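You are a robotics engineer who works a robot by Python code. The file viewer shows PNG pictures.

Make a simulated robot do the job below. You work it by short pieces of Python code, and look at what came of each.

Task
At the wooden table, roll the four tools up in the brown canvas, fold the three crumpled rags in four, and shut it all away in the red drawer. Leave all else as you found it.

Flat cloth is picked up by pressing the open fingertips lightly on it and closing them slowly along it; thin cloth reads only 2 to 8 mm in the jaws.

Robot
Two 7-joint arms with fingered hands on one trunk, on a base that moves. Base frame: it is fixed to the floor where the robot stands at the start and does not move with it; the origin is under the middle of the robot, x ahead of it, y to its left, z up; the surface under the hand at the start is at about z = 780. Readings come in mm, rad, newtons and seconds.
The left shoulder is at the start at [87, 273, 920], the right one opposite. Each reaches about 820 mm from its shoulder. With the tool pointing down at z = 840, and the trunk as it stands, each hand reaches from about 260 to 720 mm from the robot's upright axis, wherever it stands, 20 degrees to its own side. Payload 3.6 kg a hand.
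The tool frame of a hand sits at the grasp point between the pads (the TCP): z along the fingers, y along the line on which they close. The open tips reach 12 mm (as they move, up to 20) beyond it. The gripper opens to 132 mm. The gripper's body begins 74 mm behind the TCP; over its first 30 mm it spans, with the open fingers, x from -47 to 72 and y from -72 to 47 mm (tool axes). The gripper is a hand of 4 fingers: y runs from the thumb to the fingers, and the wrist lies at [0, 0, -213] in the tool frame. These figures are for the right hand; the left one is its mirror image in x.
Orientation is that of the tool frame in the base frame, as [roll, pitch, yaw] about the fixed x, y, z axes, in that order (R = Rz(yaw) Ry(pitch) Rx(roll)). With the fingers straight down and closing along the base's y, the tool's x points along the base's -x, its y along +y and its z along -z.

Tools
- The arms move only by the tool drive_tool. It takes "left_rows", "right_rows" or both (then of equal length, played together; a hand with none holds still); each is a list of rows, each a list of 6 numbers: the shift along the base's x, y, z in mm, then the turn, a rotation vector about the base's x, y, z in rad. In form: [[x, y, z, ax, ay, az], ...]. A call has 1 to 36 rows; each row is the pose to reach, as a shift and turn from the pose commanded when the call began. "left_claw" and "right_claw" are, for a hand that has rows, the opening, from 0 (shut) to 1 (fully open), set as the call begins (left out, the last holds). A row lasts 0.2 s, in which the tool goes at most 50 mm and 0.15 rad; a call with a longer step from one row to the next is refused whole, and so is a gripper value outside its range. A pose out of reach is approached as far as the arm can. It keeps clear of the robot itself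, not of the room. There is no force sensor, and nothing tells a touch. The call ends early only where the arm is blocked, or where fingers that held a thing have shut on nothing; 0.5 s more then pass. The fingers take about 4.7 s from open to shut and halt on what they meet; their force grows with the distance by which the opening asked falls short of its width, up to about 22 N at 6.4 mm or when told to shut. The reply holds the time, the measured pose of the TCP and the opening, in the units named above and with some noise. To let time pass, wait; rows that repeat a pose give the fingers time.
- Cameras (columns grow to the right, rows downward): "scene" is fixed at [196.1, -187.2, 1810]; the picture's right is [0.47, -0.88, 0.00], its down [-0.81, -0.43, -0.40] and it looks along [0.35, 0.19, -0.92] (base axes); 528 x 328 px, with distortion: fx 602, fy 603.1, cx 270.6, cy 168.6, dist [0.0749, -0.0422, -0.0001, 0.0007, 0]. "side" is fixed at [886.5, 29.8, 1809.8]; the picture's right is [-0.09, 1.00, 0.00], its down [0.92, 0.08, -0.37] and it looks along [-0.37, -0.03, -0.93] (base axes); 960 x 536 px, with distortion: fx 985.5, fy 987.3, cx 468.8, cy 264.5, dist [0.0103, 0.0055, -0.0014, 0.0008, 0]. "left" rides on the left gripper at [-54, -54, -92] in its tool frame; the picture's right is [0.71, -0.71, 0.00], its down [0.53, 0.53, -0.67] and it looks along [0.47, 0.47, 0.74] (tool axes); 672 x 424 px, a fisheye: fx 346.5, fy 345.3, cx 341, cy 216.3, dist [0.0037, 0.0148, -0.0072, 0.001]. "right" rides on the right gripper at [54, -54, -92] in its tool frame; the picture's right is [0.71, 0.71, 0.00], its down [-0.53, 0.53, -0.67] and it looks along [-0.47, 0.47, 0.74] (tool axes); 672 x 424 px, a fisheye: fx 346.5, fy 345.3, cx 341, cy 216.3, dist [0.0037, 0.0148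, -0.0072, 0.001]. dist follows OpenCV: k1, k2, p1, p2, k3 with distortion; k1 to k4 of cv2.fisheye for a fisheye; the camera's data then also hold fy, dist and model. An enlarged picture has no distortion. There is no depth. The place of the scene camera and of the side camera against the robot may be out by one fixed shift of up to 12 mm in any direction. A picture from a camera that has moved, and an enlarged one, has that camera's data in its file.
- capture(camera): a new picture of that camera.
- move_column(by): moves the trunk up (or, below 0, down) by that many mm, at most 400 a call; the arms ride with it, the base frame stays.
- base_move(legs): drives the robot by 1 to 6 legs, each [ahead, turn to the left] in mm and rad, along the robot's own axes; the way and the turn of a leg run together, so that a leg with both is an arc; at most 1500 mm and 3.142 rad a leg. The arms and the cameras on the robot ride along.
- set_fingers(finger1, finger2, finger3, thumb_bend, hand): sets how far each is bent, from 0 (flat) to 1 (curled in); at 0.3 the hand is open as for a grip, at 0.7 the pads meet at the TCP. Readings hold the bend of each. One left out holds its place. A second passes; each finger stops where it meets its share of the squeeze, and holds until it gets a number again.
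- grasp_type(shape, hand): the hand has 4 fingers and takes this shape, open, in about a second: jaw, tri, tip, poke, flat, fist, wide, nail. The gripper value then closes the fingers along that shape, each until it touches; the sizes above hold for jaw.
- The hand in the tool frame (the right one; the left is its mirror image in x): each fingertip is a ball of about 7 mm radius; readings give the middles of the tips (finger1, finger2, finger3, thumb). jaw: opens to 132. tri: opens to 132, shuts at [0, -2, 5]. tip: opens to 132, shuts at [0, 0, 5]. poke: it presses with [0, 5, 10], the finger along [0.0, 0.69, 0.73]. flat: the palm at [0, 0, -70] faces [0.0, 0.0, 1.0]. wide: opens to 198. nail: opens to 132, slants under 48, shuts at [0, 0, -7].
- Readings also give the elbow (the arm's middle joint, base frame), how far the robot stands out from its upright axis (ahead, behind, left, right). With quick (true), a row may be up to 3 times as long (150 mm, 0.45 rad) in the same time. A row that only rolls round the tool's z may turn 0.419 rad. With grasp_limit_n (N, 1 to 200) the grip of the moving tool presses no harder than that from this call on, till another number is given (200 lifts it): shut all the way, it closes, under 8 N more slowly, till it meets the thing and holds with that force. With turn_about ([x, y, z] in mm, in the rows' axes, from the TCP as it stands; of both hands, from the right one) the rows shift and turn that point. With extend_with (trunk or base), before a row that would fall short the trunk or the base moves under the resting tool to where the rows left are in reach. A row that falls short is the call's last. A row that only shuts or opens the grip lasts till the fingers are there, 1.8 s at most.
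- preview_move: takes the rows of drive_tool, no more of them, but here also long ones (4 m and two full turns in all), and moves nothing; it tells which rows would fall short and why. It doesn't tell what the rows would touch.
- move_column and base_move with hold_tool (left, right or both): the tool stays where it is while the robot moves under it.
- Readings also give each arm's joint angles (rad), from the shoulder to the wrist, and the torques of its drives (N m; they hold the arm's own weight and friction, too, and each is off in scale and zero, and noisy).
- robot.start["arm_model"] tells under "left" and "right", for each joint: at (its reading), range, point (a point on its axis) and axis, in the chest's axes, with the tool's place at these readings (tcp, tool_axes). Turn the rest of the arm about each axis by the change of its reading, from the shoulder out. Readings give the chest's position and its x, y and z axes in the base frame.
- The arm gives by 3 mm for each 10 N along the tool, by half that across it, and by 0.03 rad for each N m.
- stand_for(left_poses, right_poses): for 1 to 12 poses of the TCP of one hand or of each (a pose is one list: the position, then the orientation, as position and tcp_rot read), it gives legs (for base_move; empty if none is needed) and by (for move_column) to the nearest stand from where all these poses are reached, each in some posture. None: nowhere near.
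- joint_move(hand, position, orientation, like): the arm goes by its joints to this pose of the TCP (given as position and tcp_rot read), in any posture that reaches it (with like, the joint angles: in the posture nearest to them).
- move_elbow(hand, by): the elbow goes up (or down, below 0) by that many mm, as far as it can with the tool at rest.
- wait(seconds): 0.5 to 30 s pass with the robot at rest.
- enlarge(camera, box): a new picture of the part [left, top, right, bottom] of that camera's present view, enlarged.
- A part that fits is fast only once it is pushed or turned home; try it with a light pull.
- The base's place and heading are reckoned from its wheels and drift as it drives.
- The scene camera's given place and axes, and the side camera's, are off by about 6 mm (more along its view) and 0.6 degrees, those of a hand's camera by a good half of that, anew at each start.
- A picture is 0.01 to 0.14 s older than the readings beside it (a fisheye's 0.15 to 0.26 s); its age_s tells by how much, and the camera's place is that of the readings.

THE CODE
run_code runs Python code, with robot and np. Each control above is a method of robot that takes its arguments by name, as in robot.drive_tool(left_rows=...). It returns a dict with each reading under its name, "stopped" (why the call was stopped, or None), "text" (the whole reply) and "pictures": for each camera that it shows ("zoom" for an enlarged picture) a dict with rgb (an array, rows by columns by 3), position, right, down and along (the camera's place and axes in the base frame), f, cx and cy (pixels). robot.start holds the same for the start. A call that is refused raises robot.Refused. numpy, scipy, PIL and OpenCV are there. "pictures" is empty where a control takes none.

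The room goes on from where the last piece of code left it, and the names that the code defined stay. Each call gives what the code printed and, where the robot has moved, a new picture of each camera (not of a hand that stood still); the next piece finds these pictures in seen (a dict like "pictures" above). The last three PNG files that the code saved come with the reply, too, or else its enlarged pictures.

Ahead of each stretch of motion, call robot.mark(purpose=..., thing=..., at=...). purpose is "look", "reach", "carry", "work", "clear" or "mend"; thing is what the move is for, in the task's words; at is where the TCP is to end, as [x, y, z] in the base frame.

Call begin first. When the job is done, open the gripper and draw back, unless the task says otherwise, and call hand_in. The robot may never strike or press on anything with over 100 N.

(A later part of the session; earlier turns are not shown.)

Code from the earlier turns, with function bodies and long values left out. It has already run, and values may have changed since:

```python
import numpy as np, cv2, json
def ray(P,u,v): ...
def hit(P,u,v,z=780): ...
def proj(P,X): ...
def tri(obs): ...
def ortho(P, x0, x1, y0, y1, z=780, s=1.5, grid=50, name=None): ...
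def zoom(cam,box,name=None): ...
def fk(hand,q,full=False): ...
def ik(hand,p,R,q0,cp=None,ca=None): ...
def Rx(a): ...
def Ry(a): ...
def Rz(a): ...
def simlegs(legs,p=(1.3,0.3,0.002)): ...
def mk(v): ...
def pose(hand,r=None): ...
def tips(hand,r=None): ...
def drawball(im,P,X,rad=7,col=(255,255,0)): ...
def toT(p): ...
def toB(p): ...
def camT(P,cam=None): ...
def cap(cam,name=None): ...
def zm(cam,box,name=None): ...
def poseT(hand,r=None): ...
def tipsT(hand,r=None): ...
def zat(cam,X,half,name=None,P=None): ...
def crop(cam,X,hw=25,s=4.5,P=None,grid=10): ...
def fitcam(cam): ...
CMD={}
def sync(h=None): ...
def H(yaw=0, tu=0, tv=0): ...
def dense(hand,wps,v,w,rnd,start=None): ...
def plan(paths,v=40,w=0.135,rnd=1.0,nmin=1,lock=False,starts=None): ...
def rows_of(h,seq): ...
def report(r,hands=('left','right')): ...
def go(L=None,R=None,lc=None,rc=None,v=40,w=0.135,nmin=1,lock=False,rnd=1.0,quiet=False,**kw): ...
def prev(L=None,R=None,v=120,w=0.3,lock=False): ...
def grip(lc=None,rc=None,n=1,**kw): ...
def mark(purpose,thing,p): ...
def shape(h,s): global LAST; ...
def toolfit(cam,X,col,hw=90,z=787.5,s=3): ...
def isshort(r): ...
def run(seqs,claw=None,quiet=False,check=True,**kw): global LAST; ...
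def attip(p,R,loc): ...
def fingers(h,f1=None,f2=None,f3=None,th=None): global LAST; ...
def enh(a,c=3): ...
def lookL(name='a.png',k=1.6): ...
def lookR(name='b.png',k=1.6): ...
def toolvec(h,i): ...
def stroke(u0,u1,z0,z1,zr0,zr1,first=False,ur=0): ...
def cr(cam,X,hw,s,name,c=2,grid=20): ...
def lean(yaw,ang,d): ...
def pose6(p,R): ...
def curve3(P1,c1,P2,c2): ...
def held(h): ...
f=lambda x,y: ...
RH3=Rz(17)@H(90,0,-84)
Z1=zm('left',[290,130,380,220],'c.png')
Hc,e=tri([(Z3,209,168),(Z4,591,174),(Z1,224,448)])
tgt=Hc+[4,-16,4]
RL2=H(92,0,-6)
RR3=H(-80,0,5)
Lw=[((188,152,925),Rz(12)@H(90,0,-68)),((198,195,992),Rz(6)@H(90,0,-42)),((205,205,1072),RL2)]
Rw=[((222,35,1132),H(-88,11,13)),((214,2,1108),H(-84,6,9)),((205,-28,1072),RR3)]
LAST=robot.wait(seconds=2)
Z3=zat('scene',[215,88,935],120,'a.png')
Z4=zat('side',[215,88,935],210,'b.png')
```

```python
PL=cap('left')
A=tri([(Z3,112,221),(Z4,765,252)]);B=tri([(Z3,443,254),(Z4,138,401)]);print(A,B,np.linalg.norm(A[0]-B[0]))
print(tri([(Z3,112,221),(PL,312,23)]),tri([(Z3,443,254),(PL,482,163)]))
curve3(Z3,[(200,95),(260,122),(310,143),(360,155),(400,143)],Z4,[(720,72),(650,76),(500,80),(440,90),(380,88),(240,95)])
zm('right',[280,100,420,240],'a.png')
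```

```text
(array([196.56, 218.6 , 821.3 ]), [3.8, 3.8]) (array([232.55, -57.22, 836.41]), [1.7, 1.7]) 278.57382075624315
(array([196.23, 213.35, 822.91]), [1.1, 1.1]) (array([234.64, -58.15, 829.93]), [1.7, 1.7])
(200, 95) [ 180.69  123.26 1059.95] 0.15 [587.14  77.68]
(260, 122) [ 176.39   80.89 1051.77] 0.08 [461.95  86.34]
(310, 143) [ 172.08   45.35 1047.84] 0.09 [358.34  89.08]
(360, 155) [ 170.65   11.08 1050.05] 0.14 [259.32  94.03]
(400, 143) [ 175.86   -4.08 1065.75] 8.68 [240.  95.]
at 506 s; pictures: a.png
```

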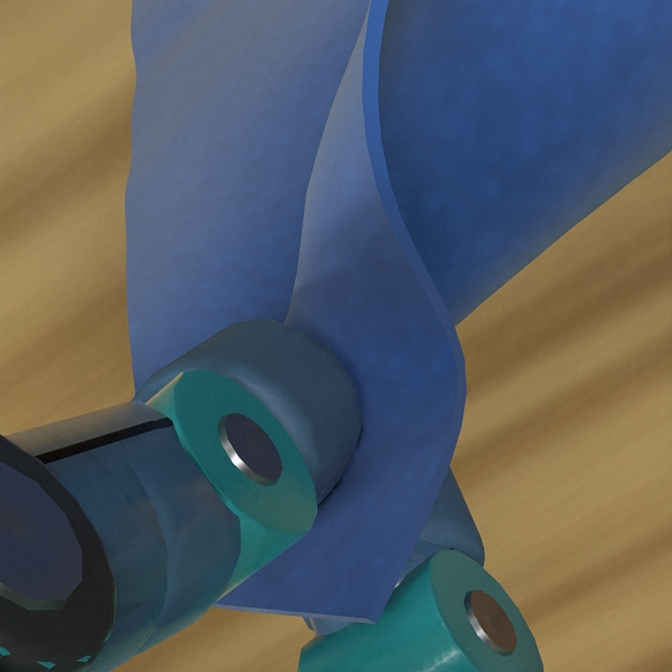

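```python
mark('work','blue rag',[340,215,914])
go(L=[((185,214,1040),RL2,14),((205,215,1012),RL2,14),((340,215,914),H(92,6,-6),20)],
   R=[((180,-28,1034),RR3,14),((200,-29,1006),RR3,14),((335,-29,908),H(-80,6,5),20)],lock=True)
print(held('left'),held('right'))
cr('scene',[270,90,781],160,3.1,'a.png');cr('side',[230,90,781],160,3.1,'b.png')
```

```text
left t=509.2 pos [339.3 215.2 913.2] err [-0.7  0.2 -0.8] rot err [-0.1 -0.  -0.2] gap 0.0 tip q [2.36, 0.613, -2.028, 0.798, -0.684, 1.499, 0.396]
right t=509.2 pos [334.4 -28.2 907.6] err [-0.6  0.8 -0.4] rot err [-0.2  0.   0.2] gap 0.0 tip q [2.33, 0.74, -1.751, 1.134, 2.168, -1.492, 0.78]
12.7 8.7
at 510 s; pictures: scene, right, left, side, a.png, b.png
```

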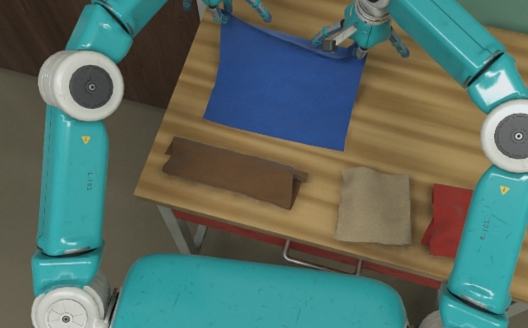

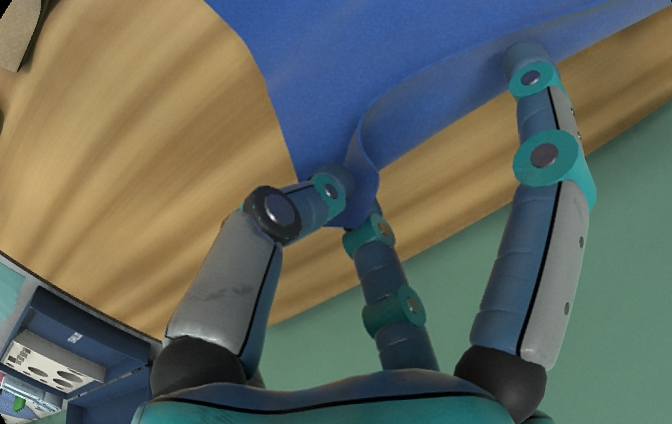

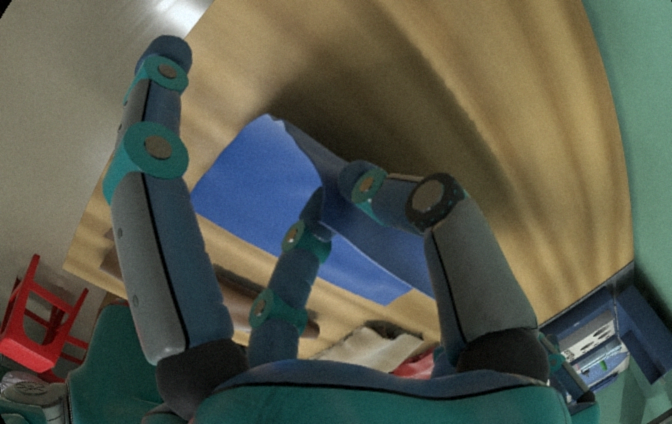

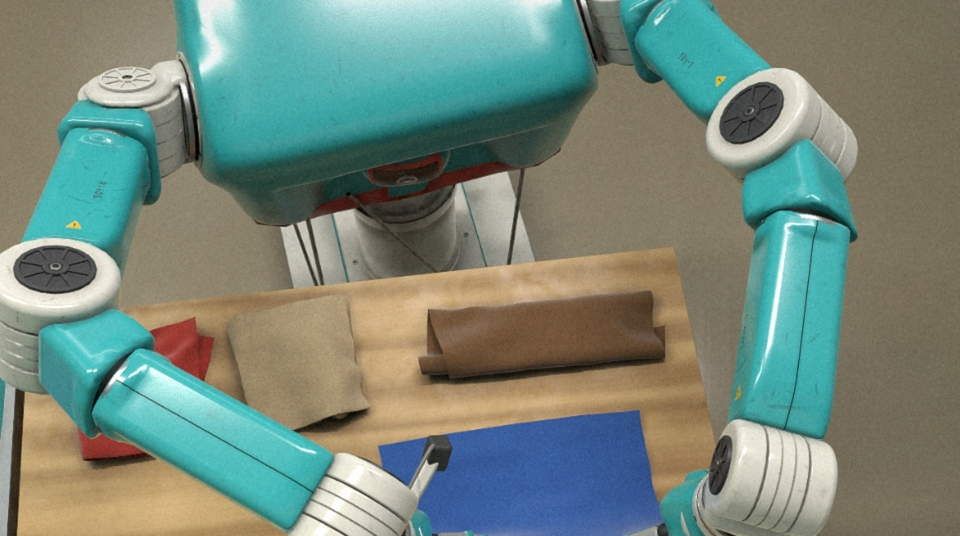

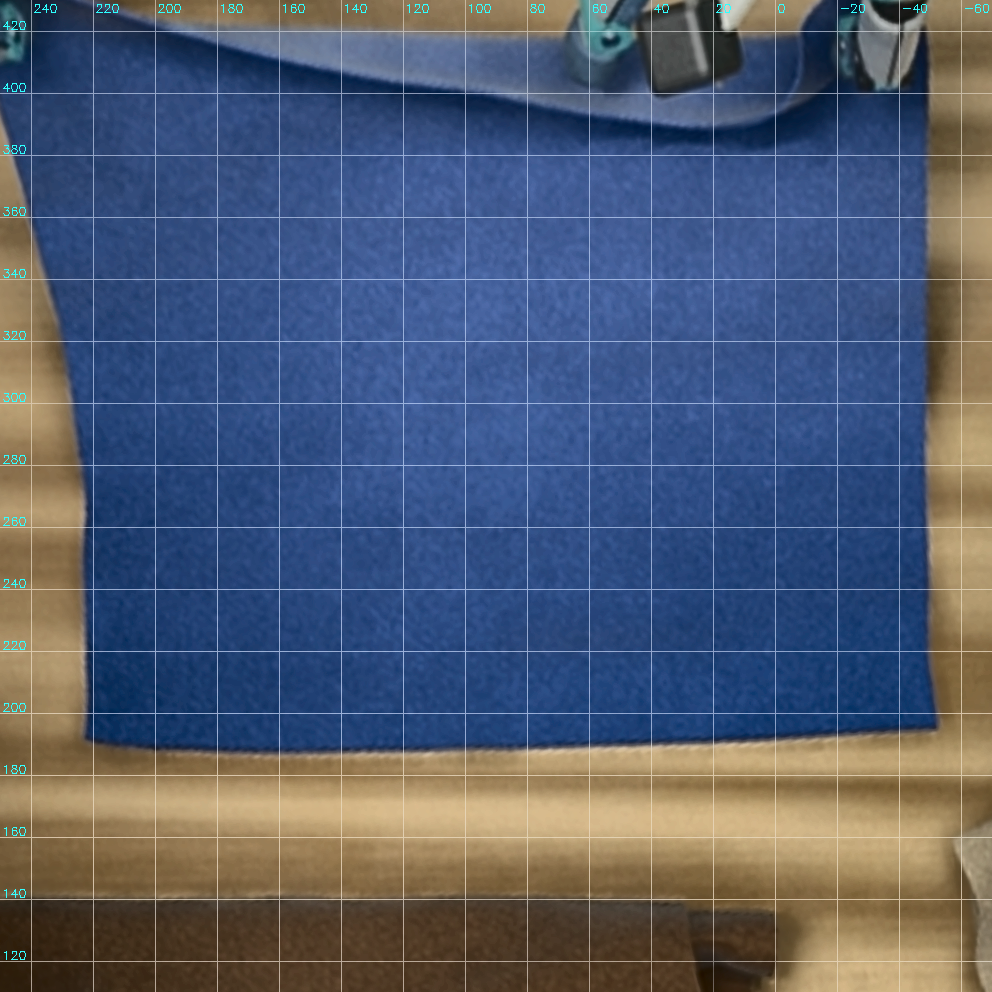

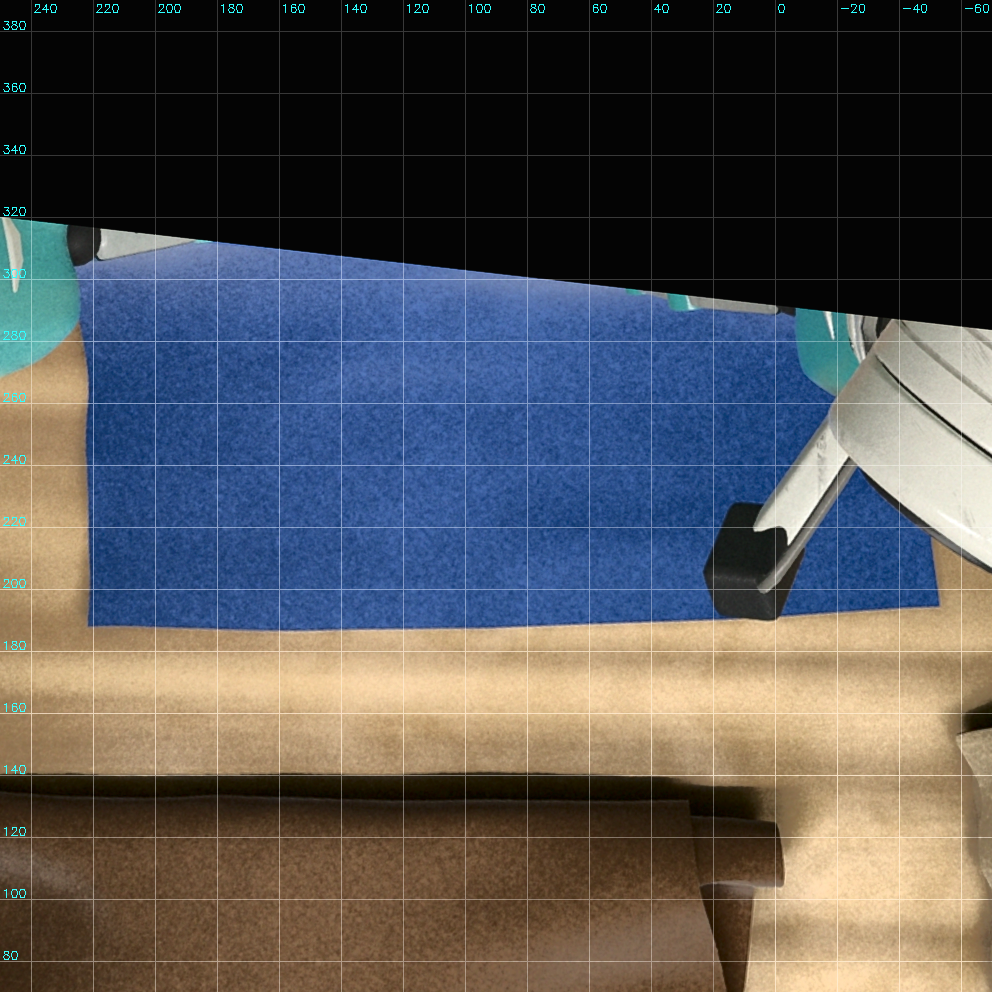

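```python
mark('work','blue rag',[206,211,808])
RL3=H(92,-4,-3);RR4=H(-58,2,2)
go(L=[((280,213,880),H(92,2,-5),18),((220,211,828),RL3,16),((206,211,808),RL3,8)],
   R=[((280,-31,876),H(-70,4,4),18),((226,-33,828),RR4,16),((213,-33,810),RR4,8)],lock=True)
print(held('left'),held('right'))
cr('scene',[260,90,785],160,3.1,'a.png');cr('side',[230,90,785],160,3.1,'b.png');lookR('c.png')
```

```text
left t=512.5 pos [205.2 211.5 806.9] err [-0.8  0.5 -1.1] rot err [-0.  -0.2  0. ] gap 0.0 tip q [2.464, 0.862, -2.135, 1.634, -0.735, 1.19, 0.721]
right t=512.5 pos [212.5 -33.1 810.2] err [-0.5 -0.1  0.2] rot err [ 0.   0.2 -0. ] gap 0.0 tip q [2.286, 0.885, -1.731, 1.787, 2.072, -1.286, 0.833]
13.4 8.7
at 513 s; pictures: scene, right, left, side, a.png, b.png, c.png
```

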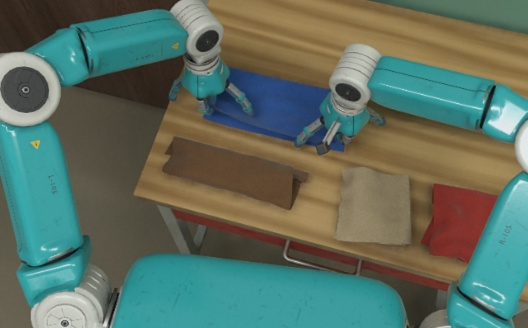

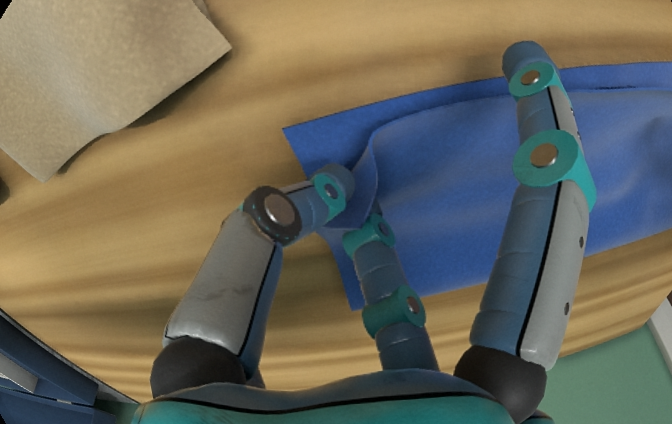

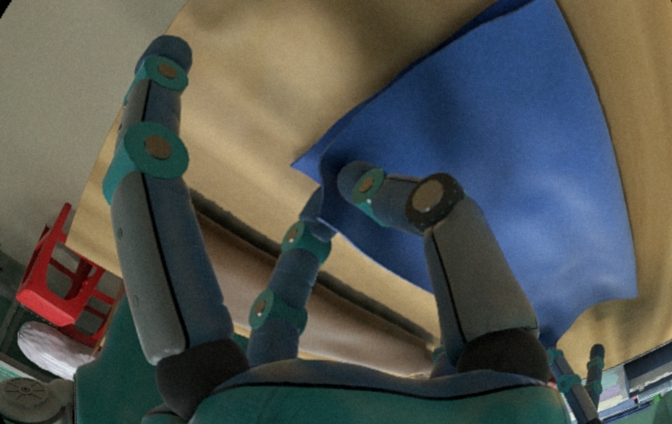

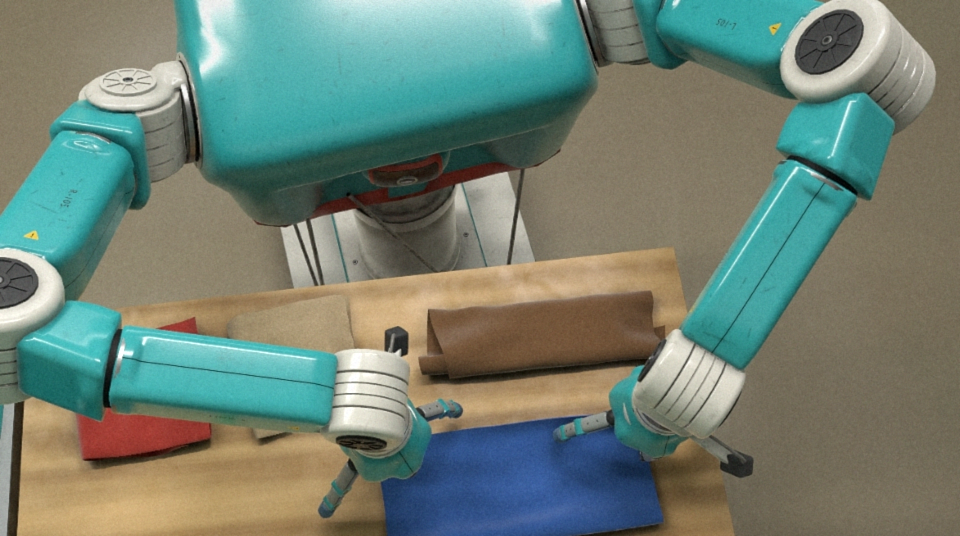

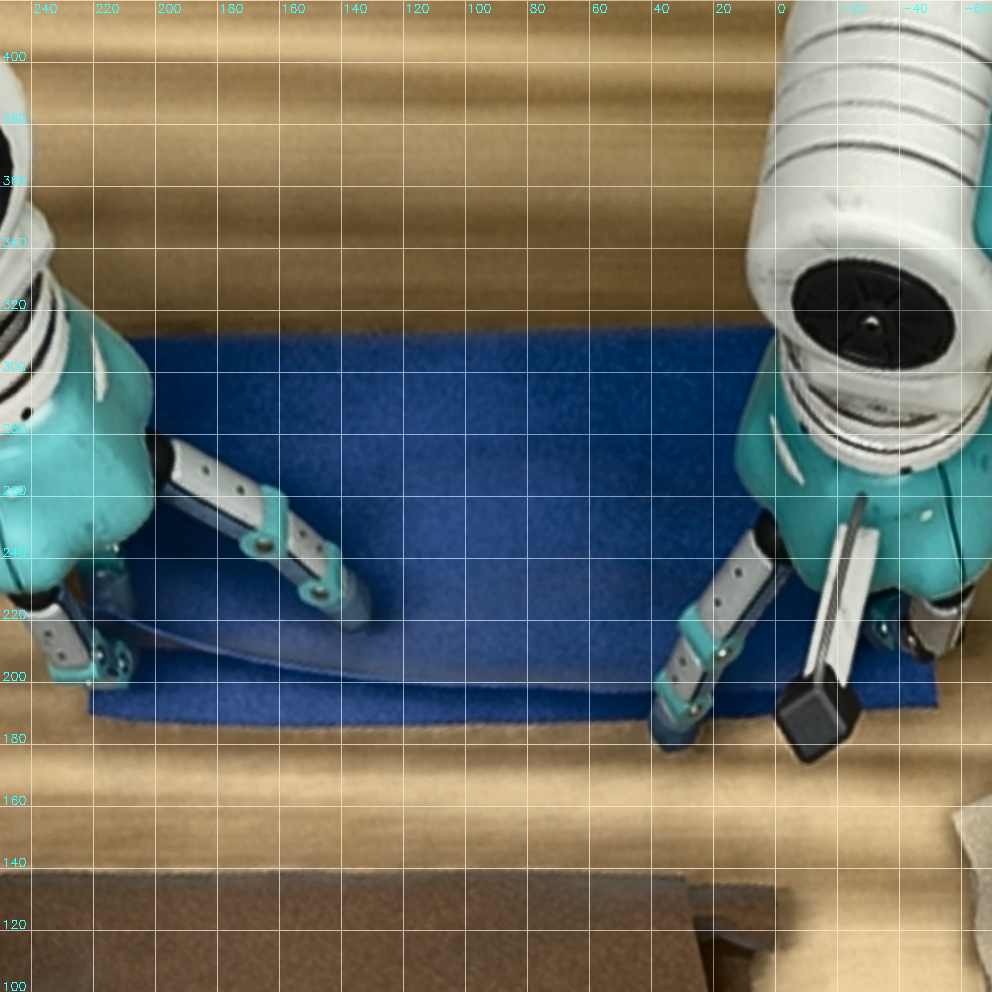

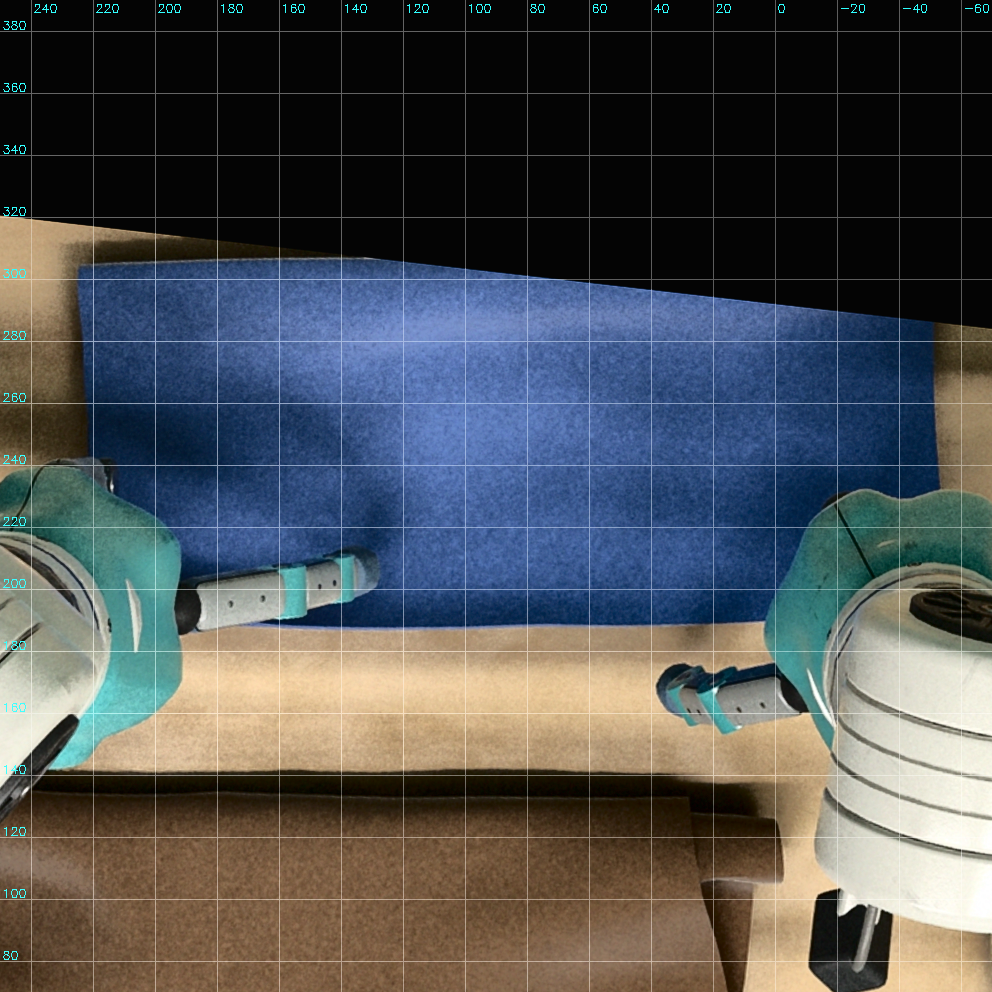

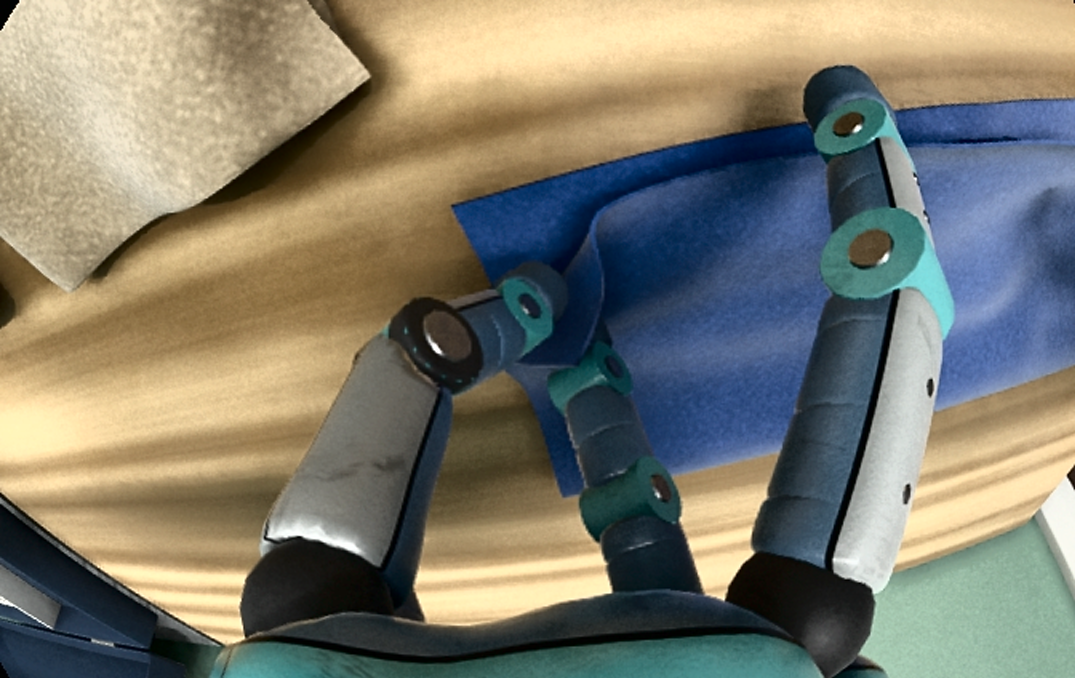

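```python
mark('work','blue rag',[205,211,800])
go(L=[((205,211,800),RL3,5)],R=[((213,-34,802),RR4,5)],lock=True,quiet=True)
mark('clear','blue rag',[188,213,850])
go(L=[((193,211,802),RL3,3)],R=[((203,-41,804),RR4,3)],lc=28,rc=28,nmin=5,quiet=True)
go(L=[((189,212,815),RL3,10),((188,216,850),RL3,16)],R=[((199,-44,817),RR4,10),((199,-44,850),RR4,16)],lock=True)
cr('scene',[260,90,785],160,3.1,'a.png');cr('side',[230,90,785],160,3.1,'b.png')
```

```text
left t=516.4 pos [188.1 216.6 849.4] err [ 0.1  0.6 -0.6] rot err [ 0.1 -0.3  0. ] gap 28.4 tip q [2.55, 0.918, -2.128, 1.66, -0.7, 1.269, 0.723]
right t=516.4 pos [198.  -43.7 849.7] err [-1.   0.3 -0.3] rot err [ 0.1 -0.1  0. ] gap 29.6 tip q [2.358, 0.942, -1.703, 1.817, 2.133, -1.349, 0.831]
at 516 s; pictures: scene, right, left, side, a.png, b.png
```

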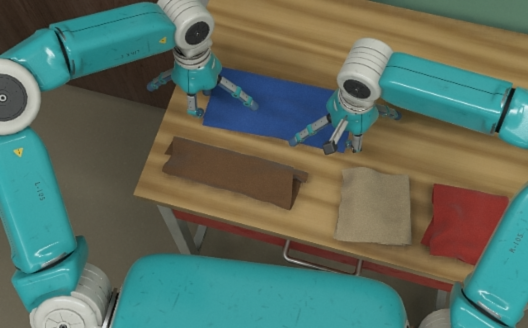

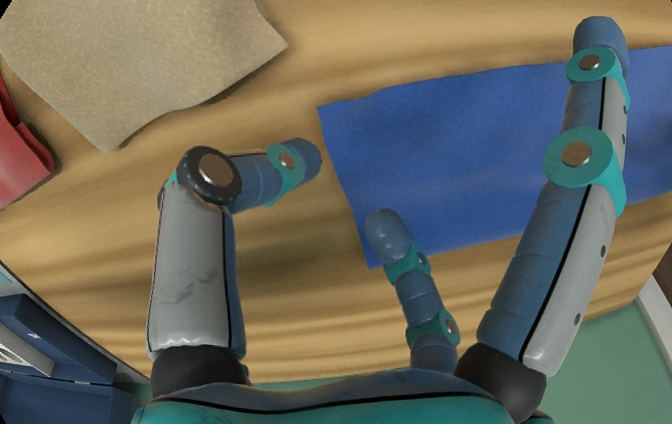

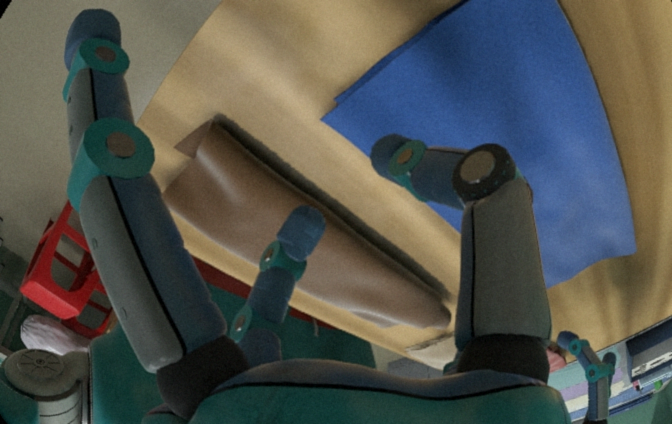

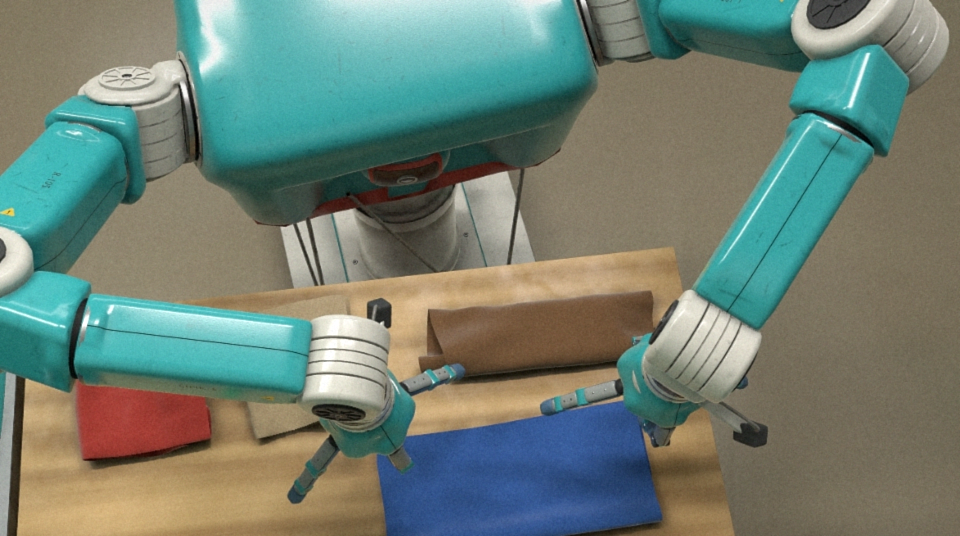

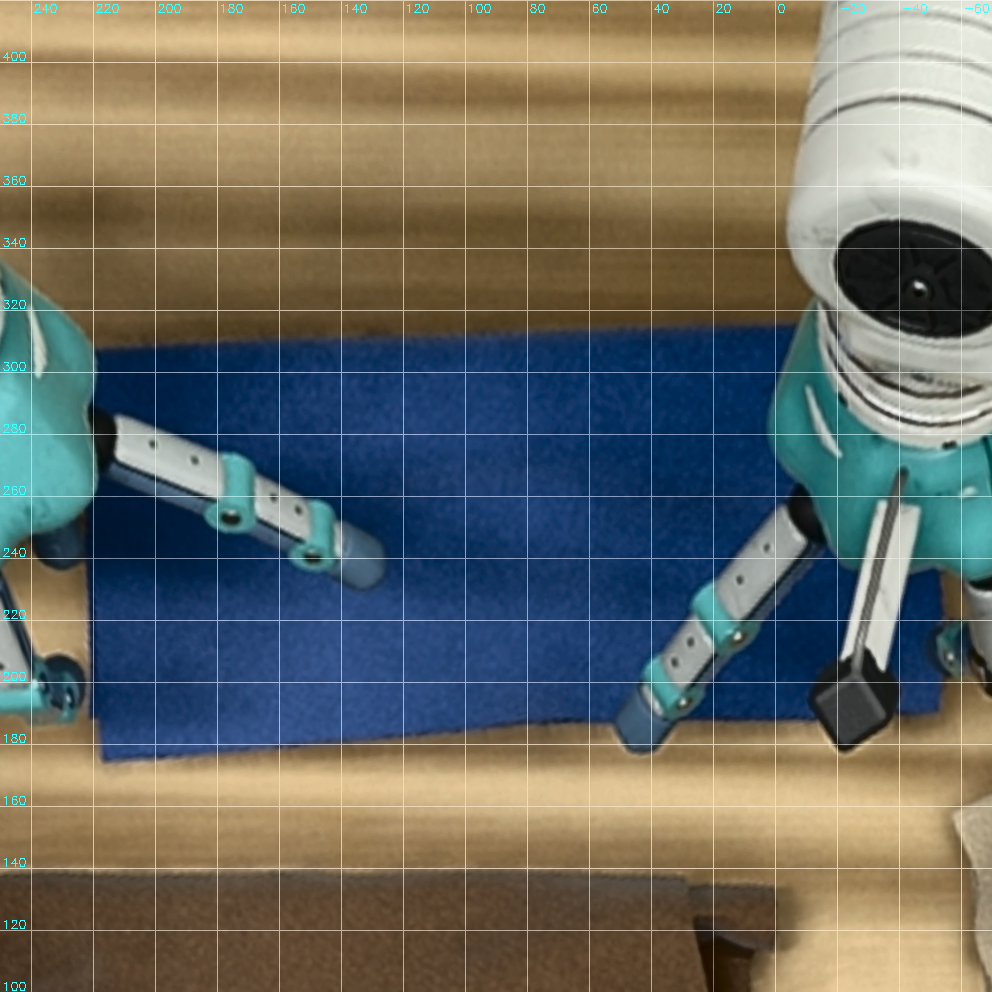

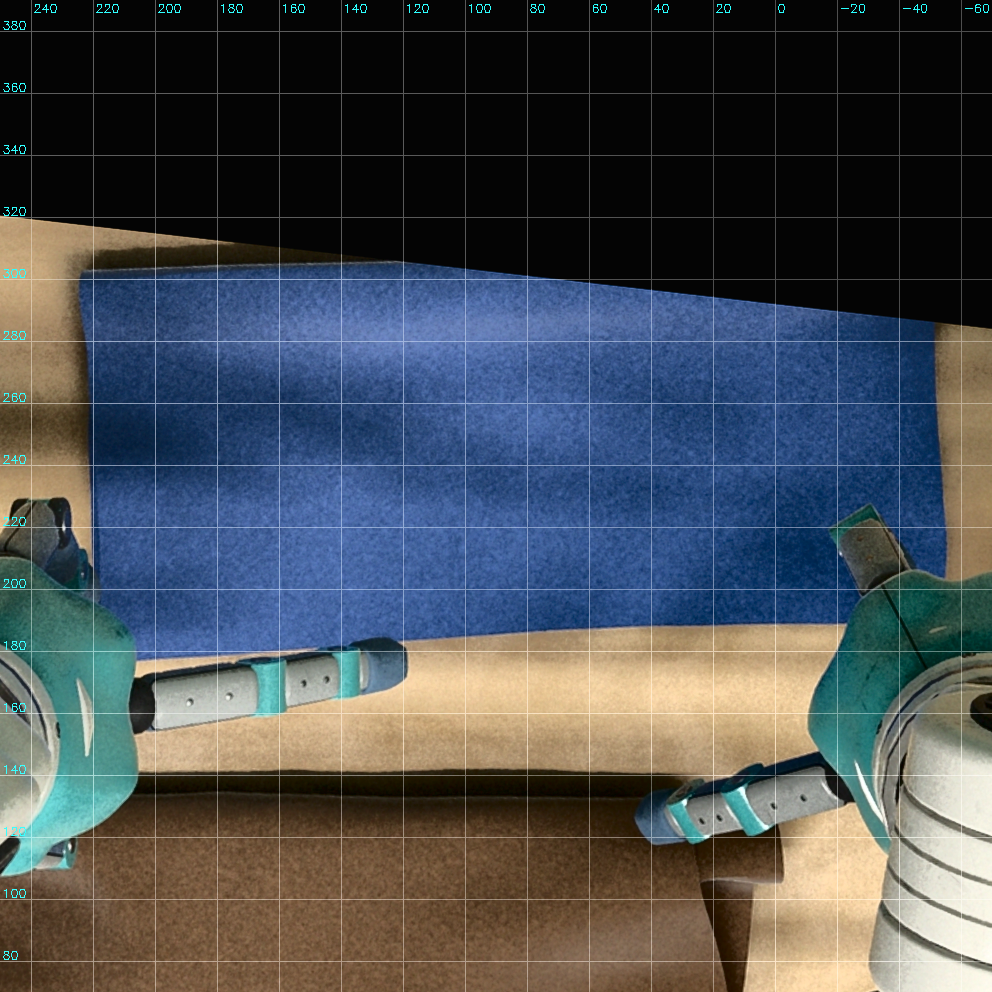

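```python
mark('reach','blue rag',[248,85,808])
RM=H(2,0,0)
go(R=[((150,-170,900),H(-20,0,6))],
   L=[((220,150,852),H(48,-2,-2)),((247,87,826),RM,20),attip([248,85,804],RM,[0,0,5])+(10,)],lc=50)
print(tipsT('left'))
cr('scene',[250,85,783],160,3.1,'a.png');cr('left',[250,85,783],160,3.1,'b.png')
print(LAST['stands out'],LAST['chest position'],LAST['robot x, y, heading'])
```

```text
left t=519.7 pos [247.6  85.8 808.3] err [-0.4  0.8 -0.7] rot err [ 0.   0.3 -0.2] gap 49.6 tip q [2.283, 0.529, -1.777, 1.288, -0.942, 1.374, -0.613]
right t=519.7 pos [ 149.4 -169.9  899.9] err [-0.6  0.1 -0.1] rot err [0.2 0.  0.2] gap 29.6 tip q [2.337, 1.426, -1.531, 2.091, 2.218, -1.536, 0.075]
[[344.25  89.72 817.82]
 [246.8  115.97 802.62]
 [151.17  83.02 819.08]
 [248.58  53.19 803.38]]
[630.0, 250.0, 340.0, 560.0] [280.3, -118.2, 894.5] [236.1, -136.2, 0.359]
at 520 s; pictures: scene, right, left, side, a.png, b.png
```

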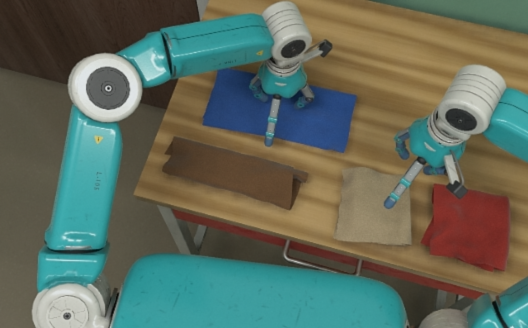

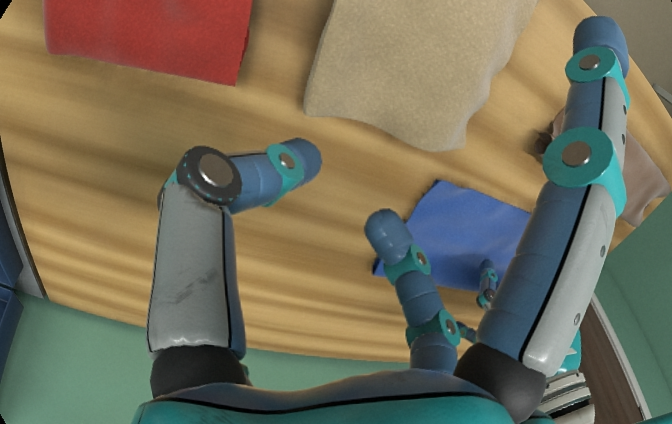

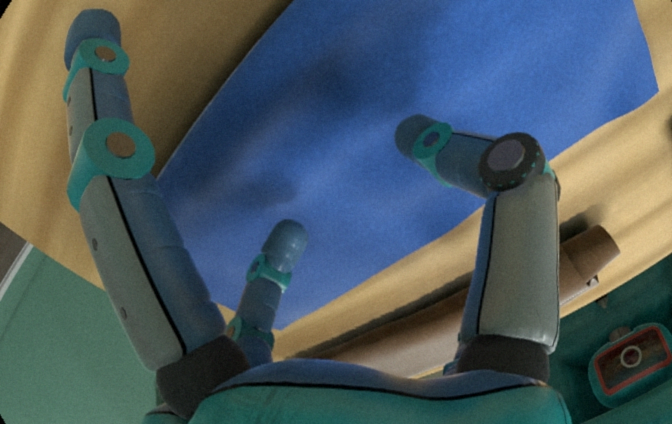

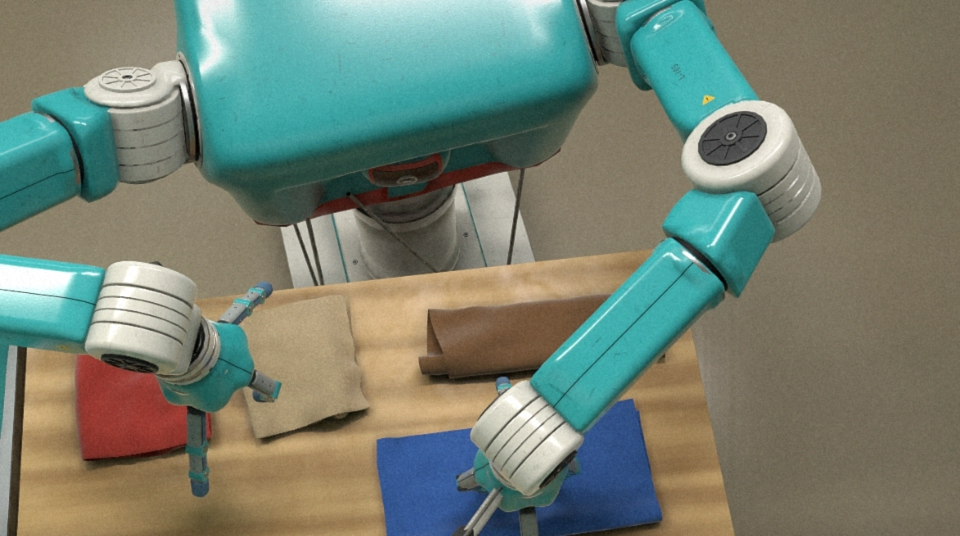

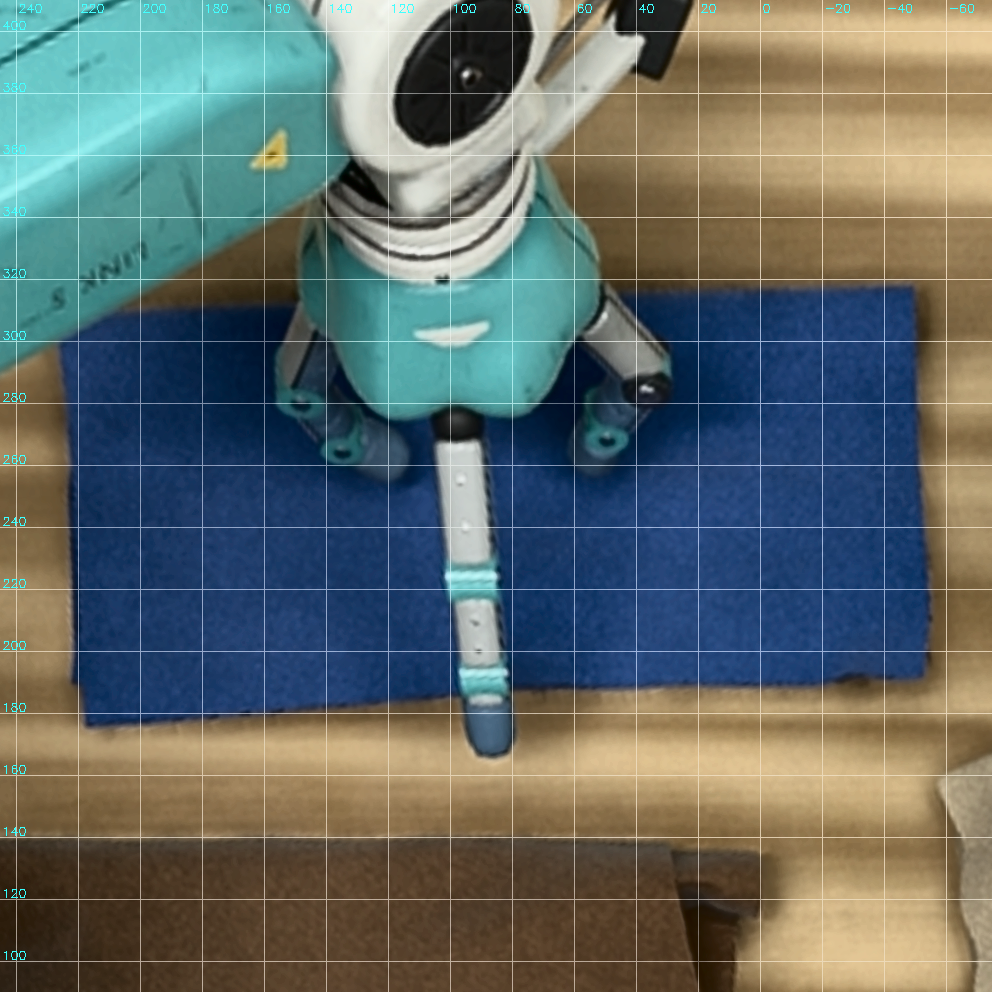

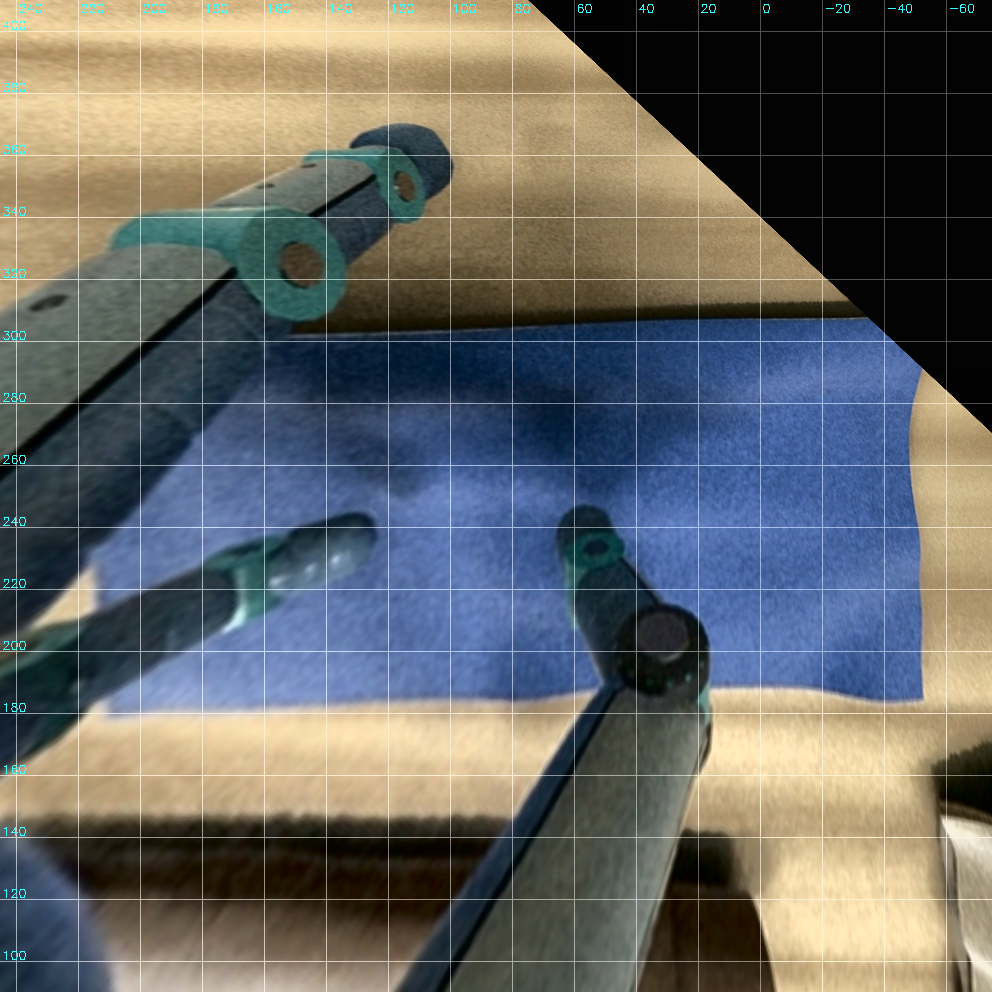

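```python
mark('reach','blue rag',[248,85,790])
go(L=[attip([248,85,785.2],RM,[0,0,5])+(7,)],quiet=True)
print(tipsT('left'))
grip(lc=0)
print(tipsT('left'),held('left'))
cr('scene',[250,85,785],160,3.1,'a.png');lookL('b.png')
```

```text
[[344.24  89.52 800.91]
 [246.76 115.54 785.45]
 [151.17  82.44 801.79]
 [248.68  52.77 786.35]]
left t=523.6 pos [248.1  85.7 792.4] err [0.1 0.7 2.2] rot err [ 0.   0.1 -0.1] gap 0.0 tip q [2.26, 0.525, -1.785, 1.309, -0.963, 1.34, -0.6]
[[335.73  88.51 795.11]
 [247.98  94.08 786.6 ]
 [159.43  82.49 795.89]
 [248.43  80.78 786.6 ]] 13.3
at 524 s; pictures: scene, left, side, a.png, b.png
```

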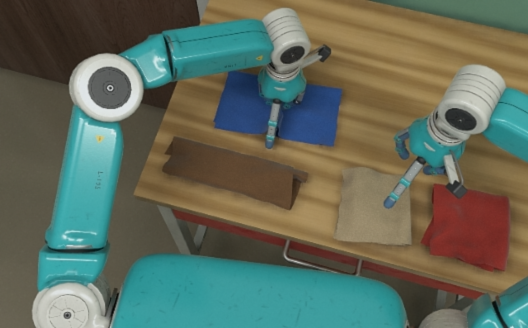

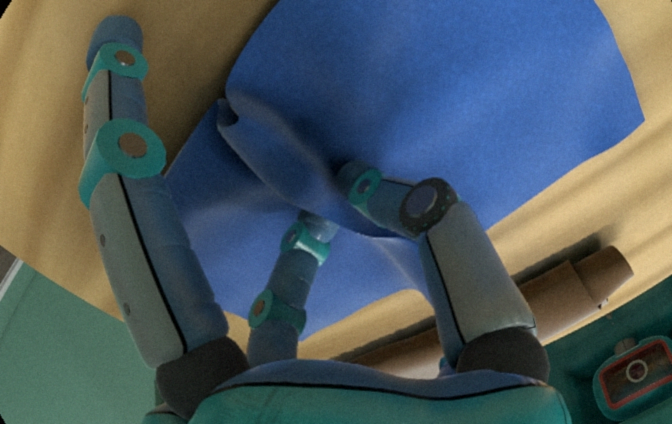

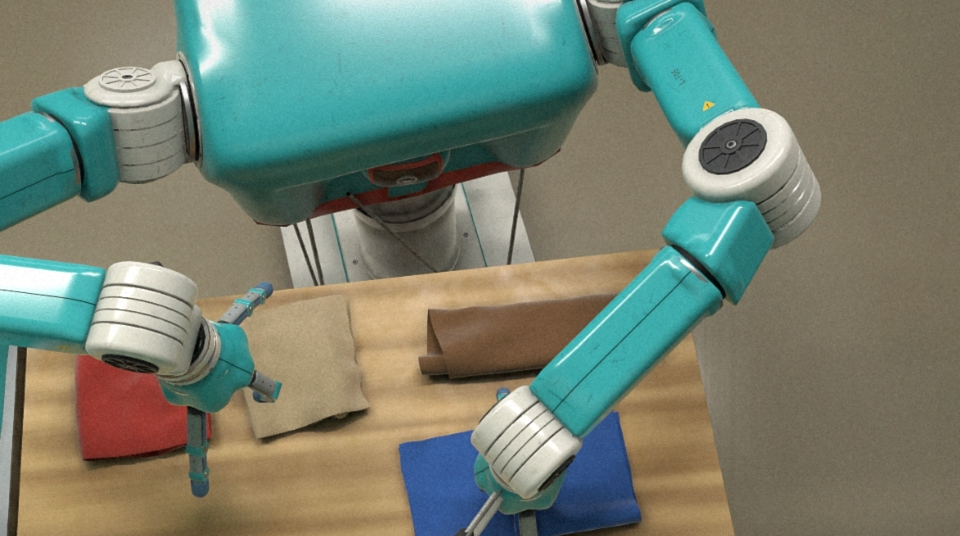

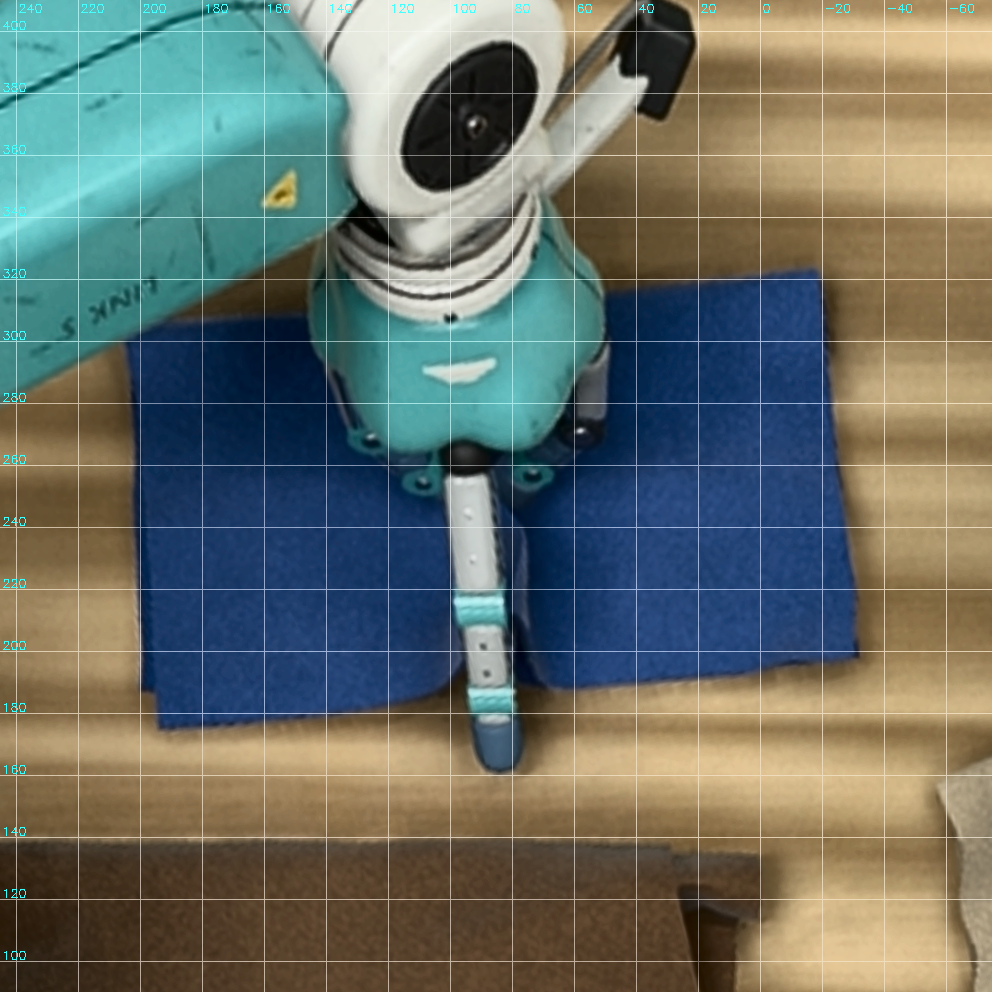

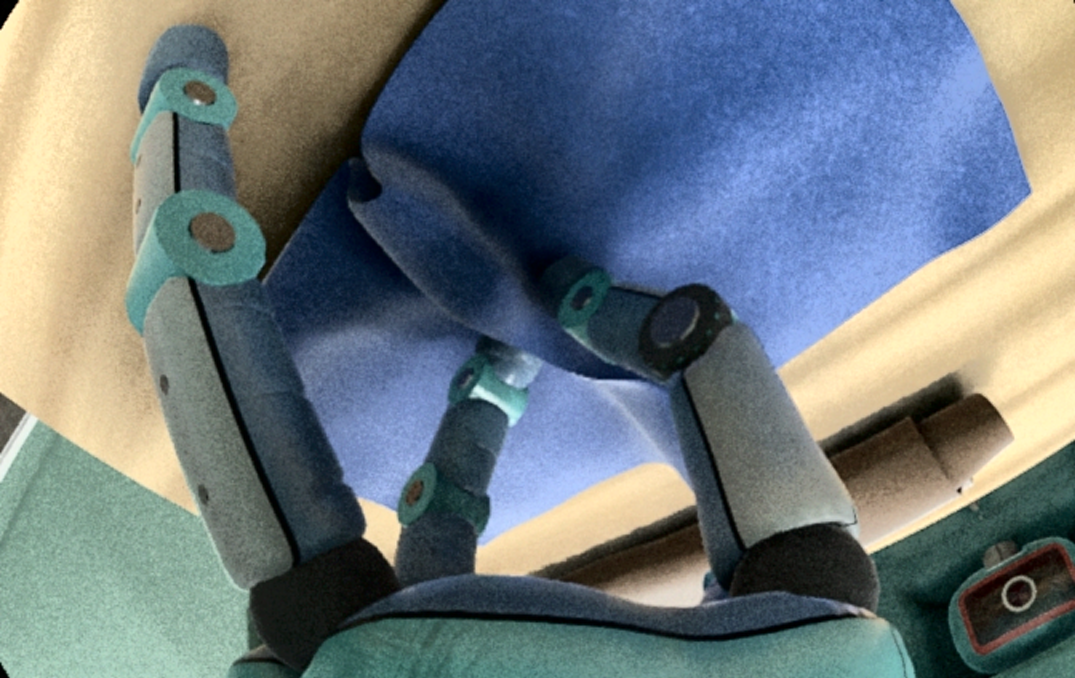

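```python
mark('work','blue rag',[290,140,940])
go(L=[((248,86,830),RM,15),((258,98,905),RM,22),((290,140,940),RM,25)])
LAST=robot.wait(seconds=1)
print(held('left'))
Z3=zat('scene',[290,140,875],70,'a.png');Z2=zat('right',[290,140,875],60,'b.png');PL=lookL('c.png')
```

```text
left t=525.9 pos [290.6 140.5 939. ] err [ 0.6  0.5 -1. ] rot err [ 0.2  0.  -0. ] gap 0.0 tip q [2.368, 0.496, -1.73, 0.787, -0.901, 1.747, -0.93]
13.3
at 529 s; pictures: scene, left, side, a.png, b.png, c.png
```

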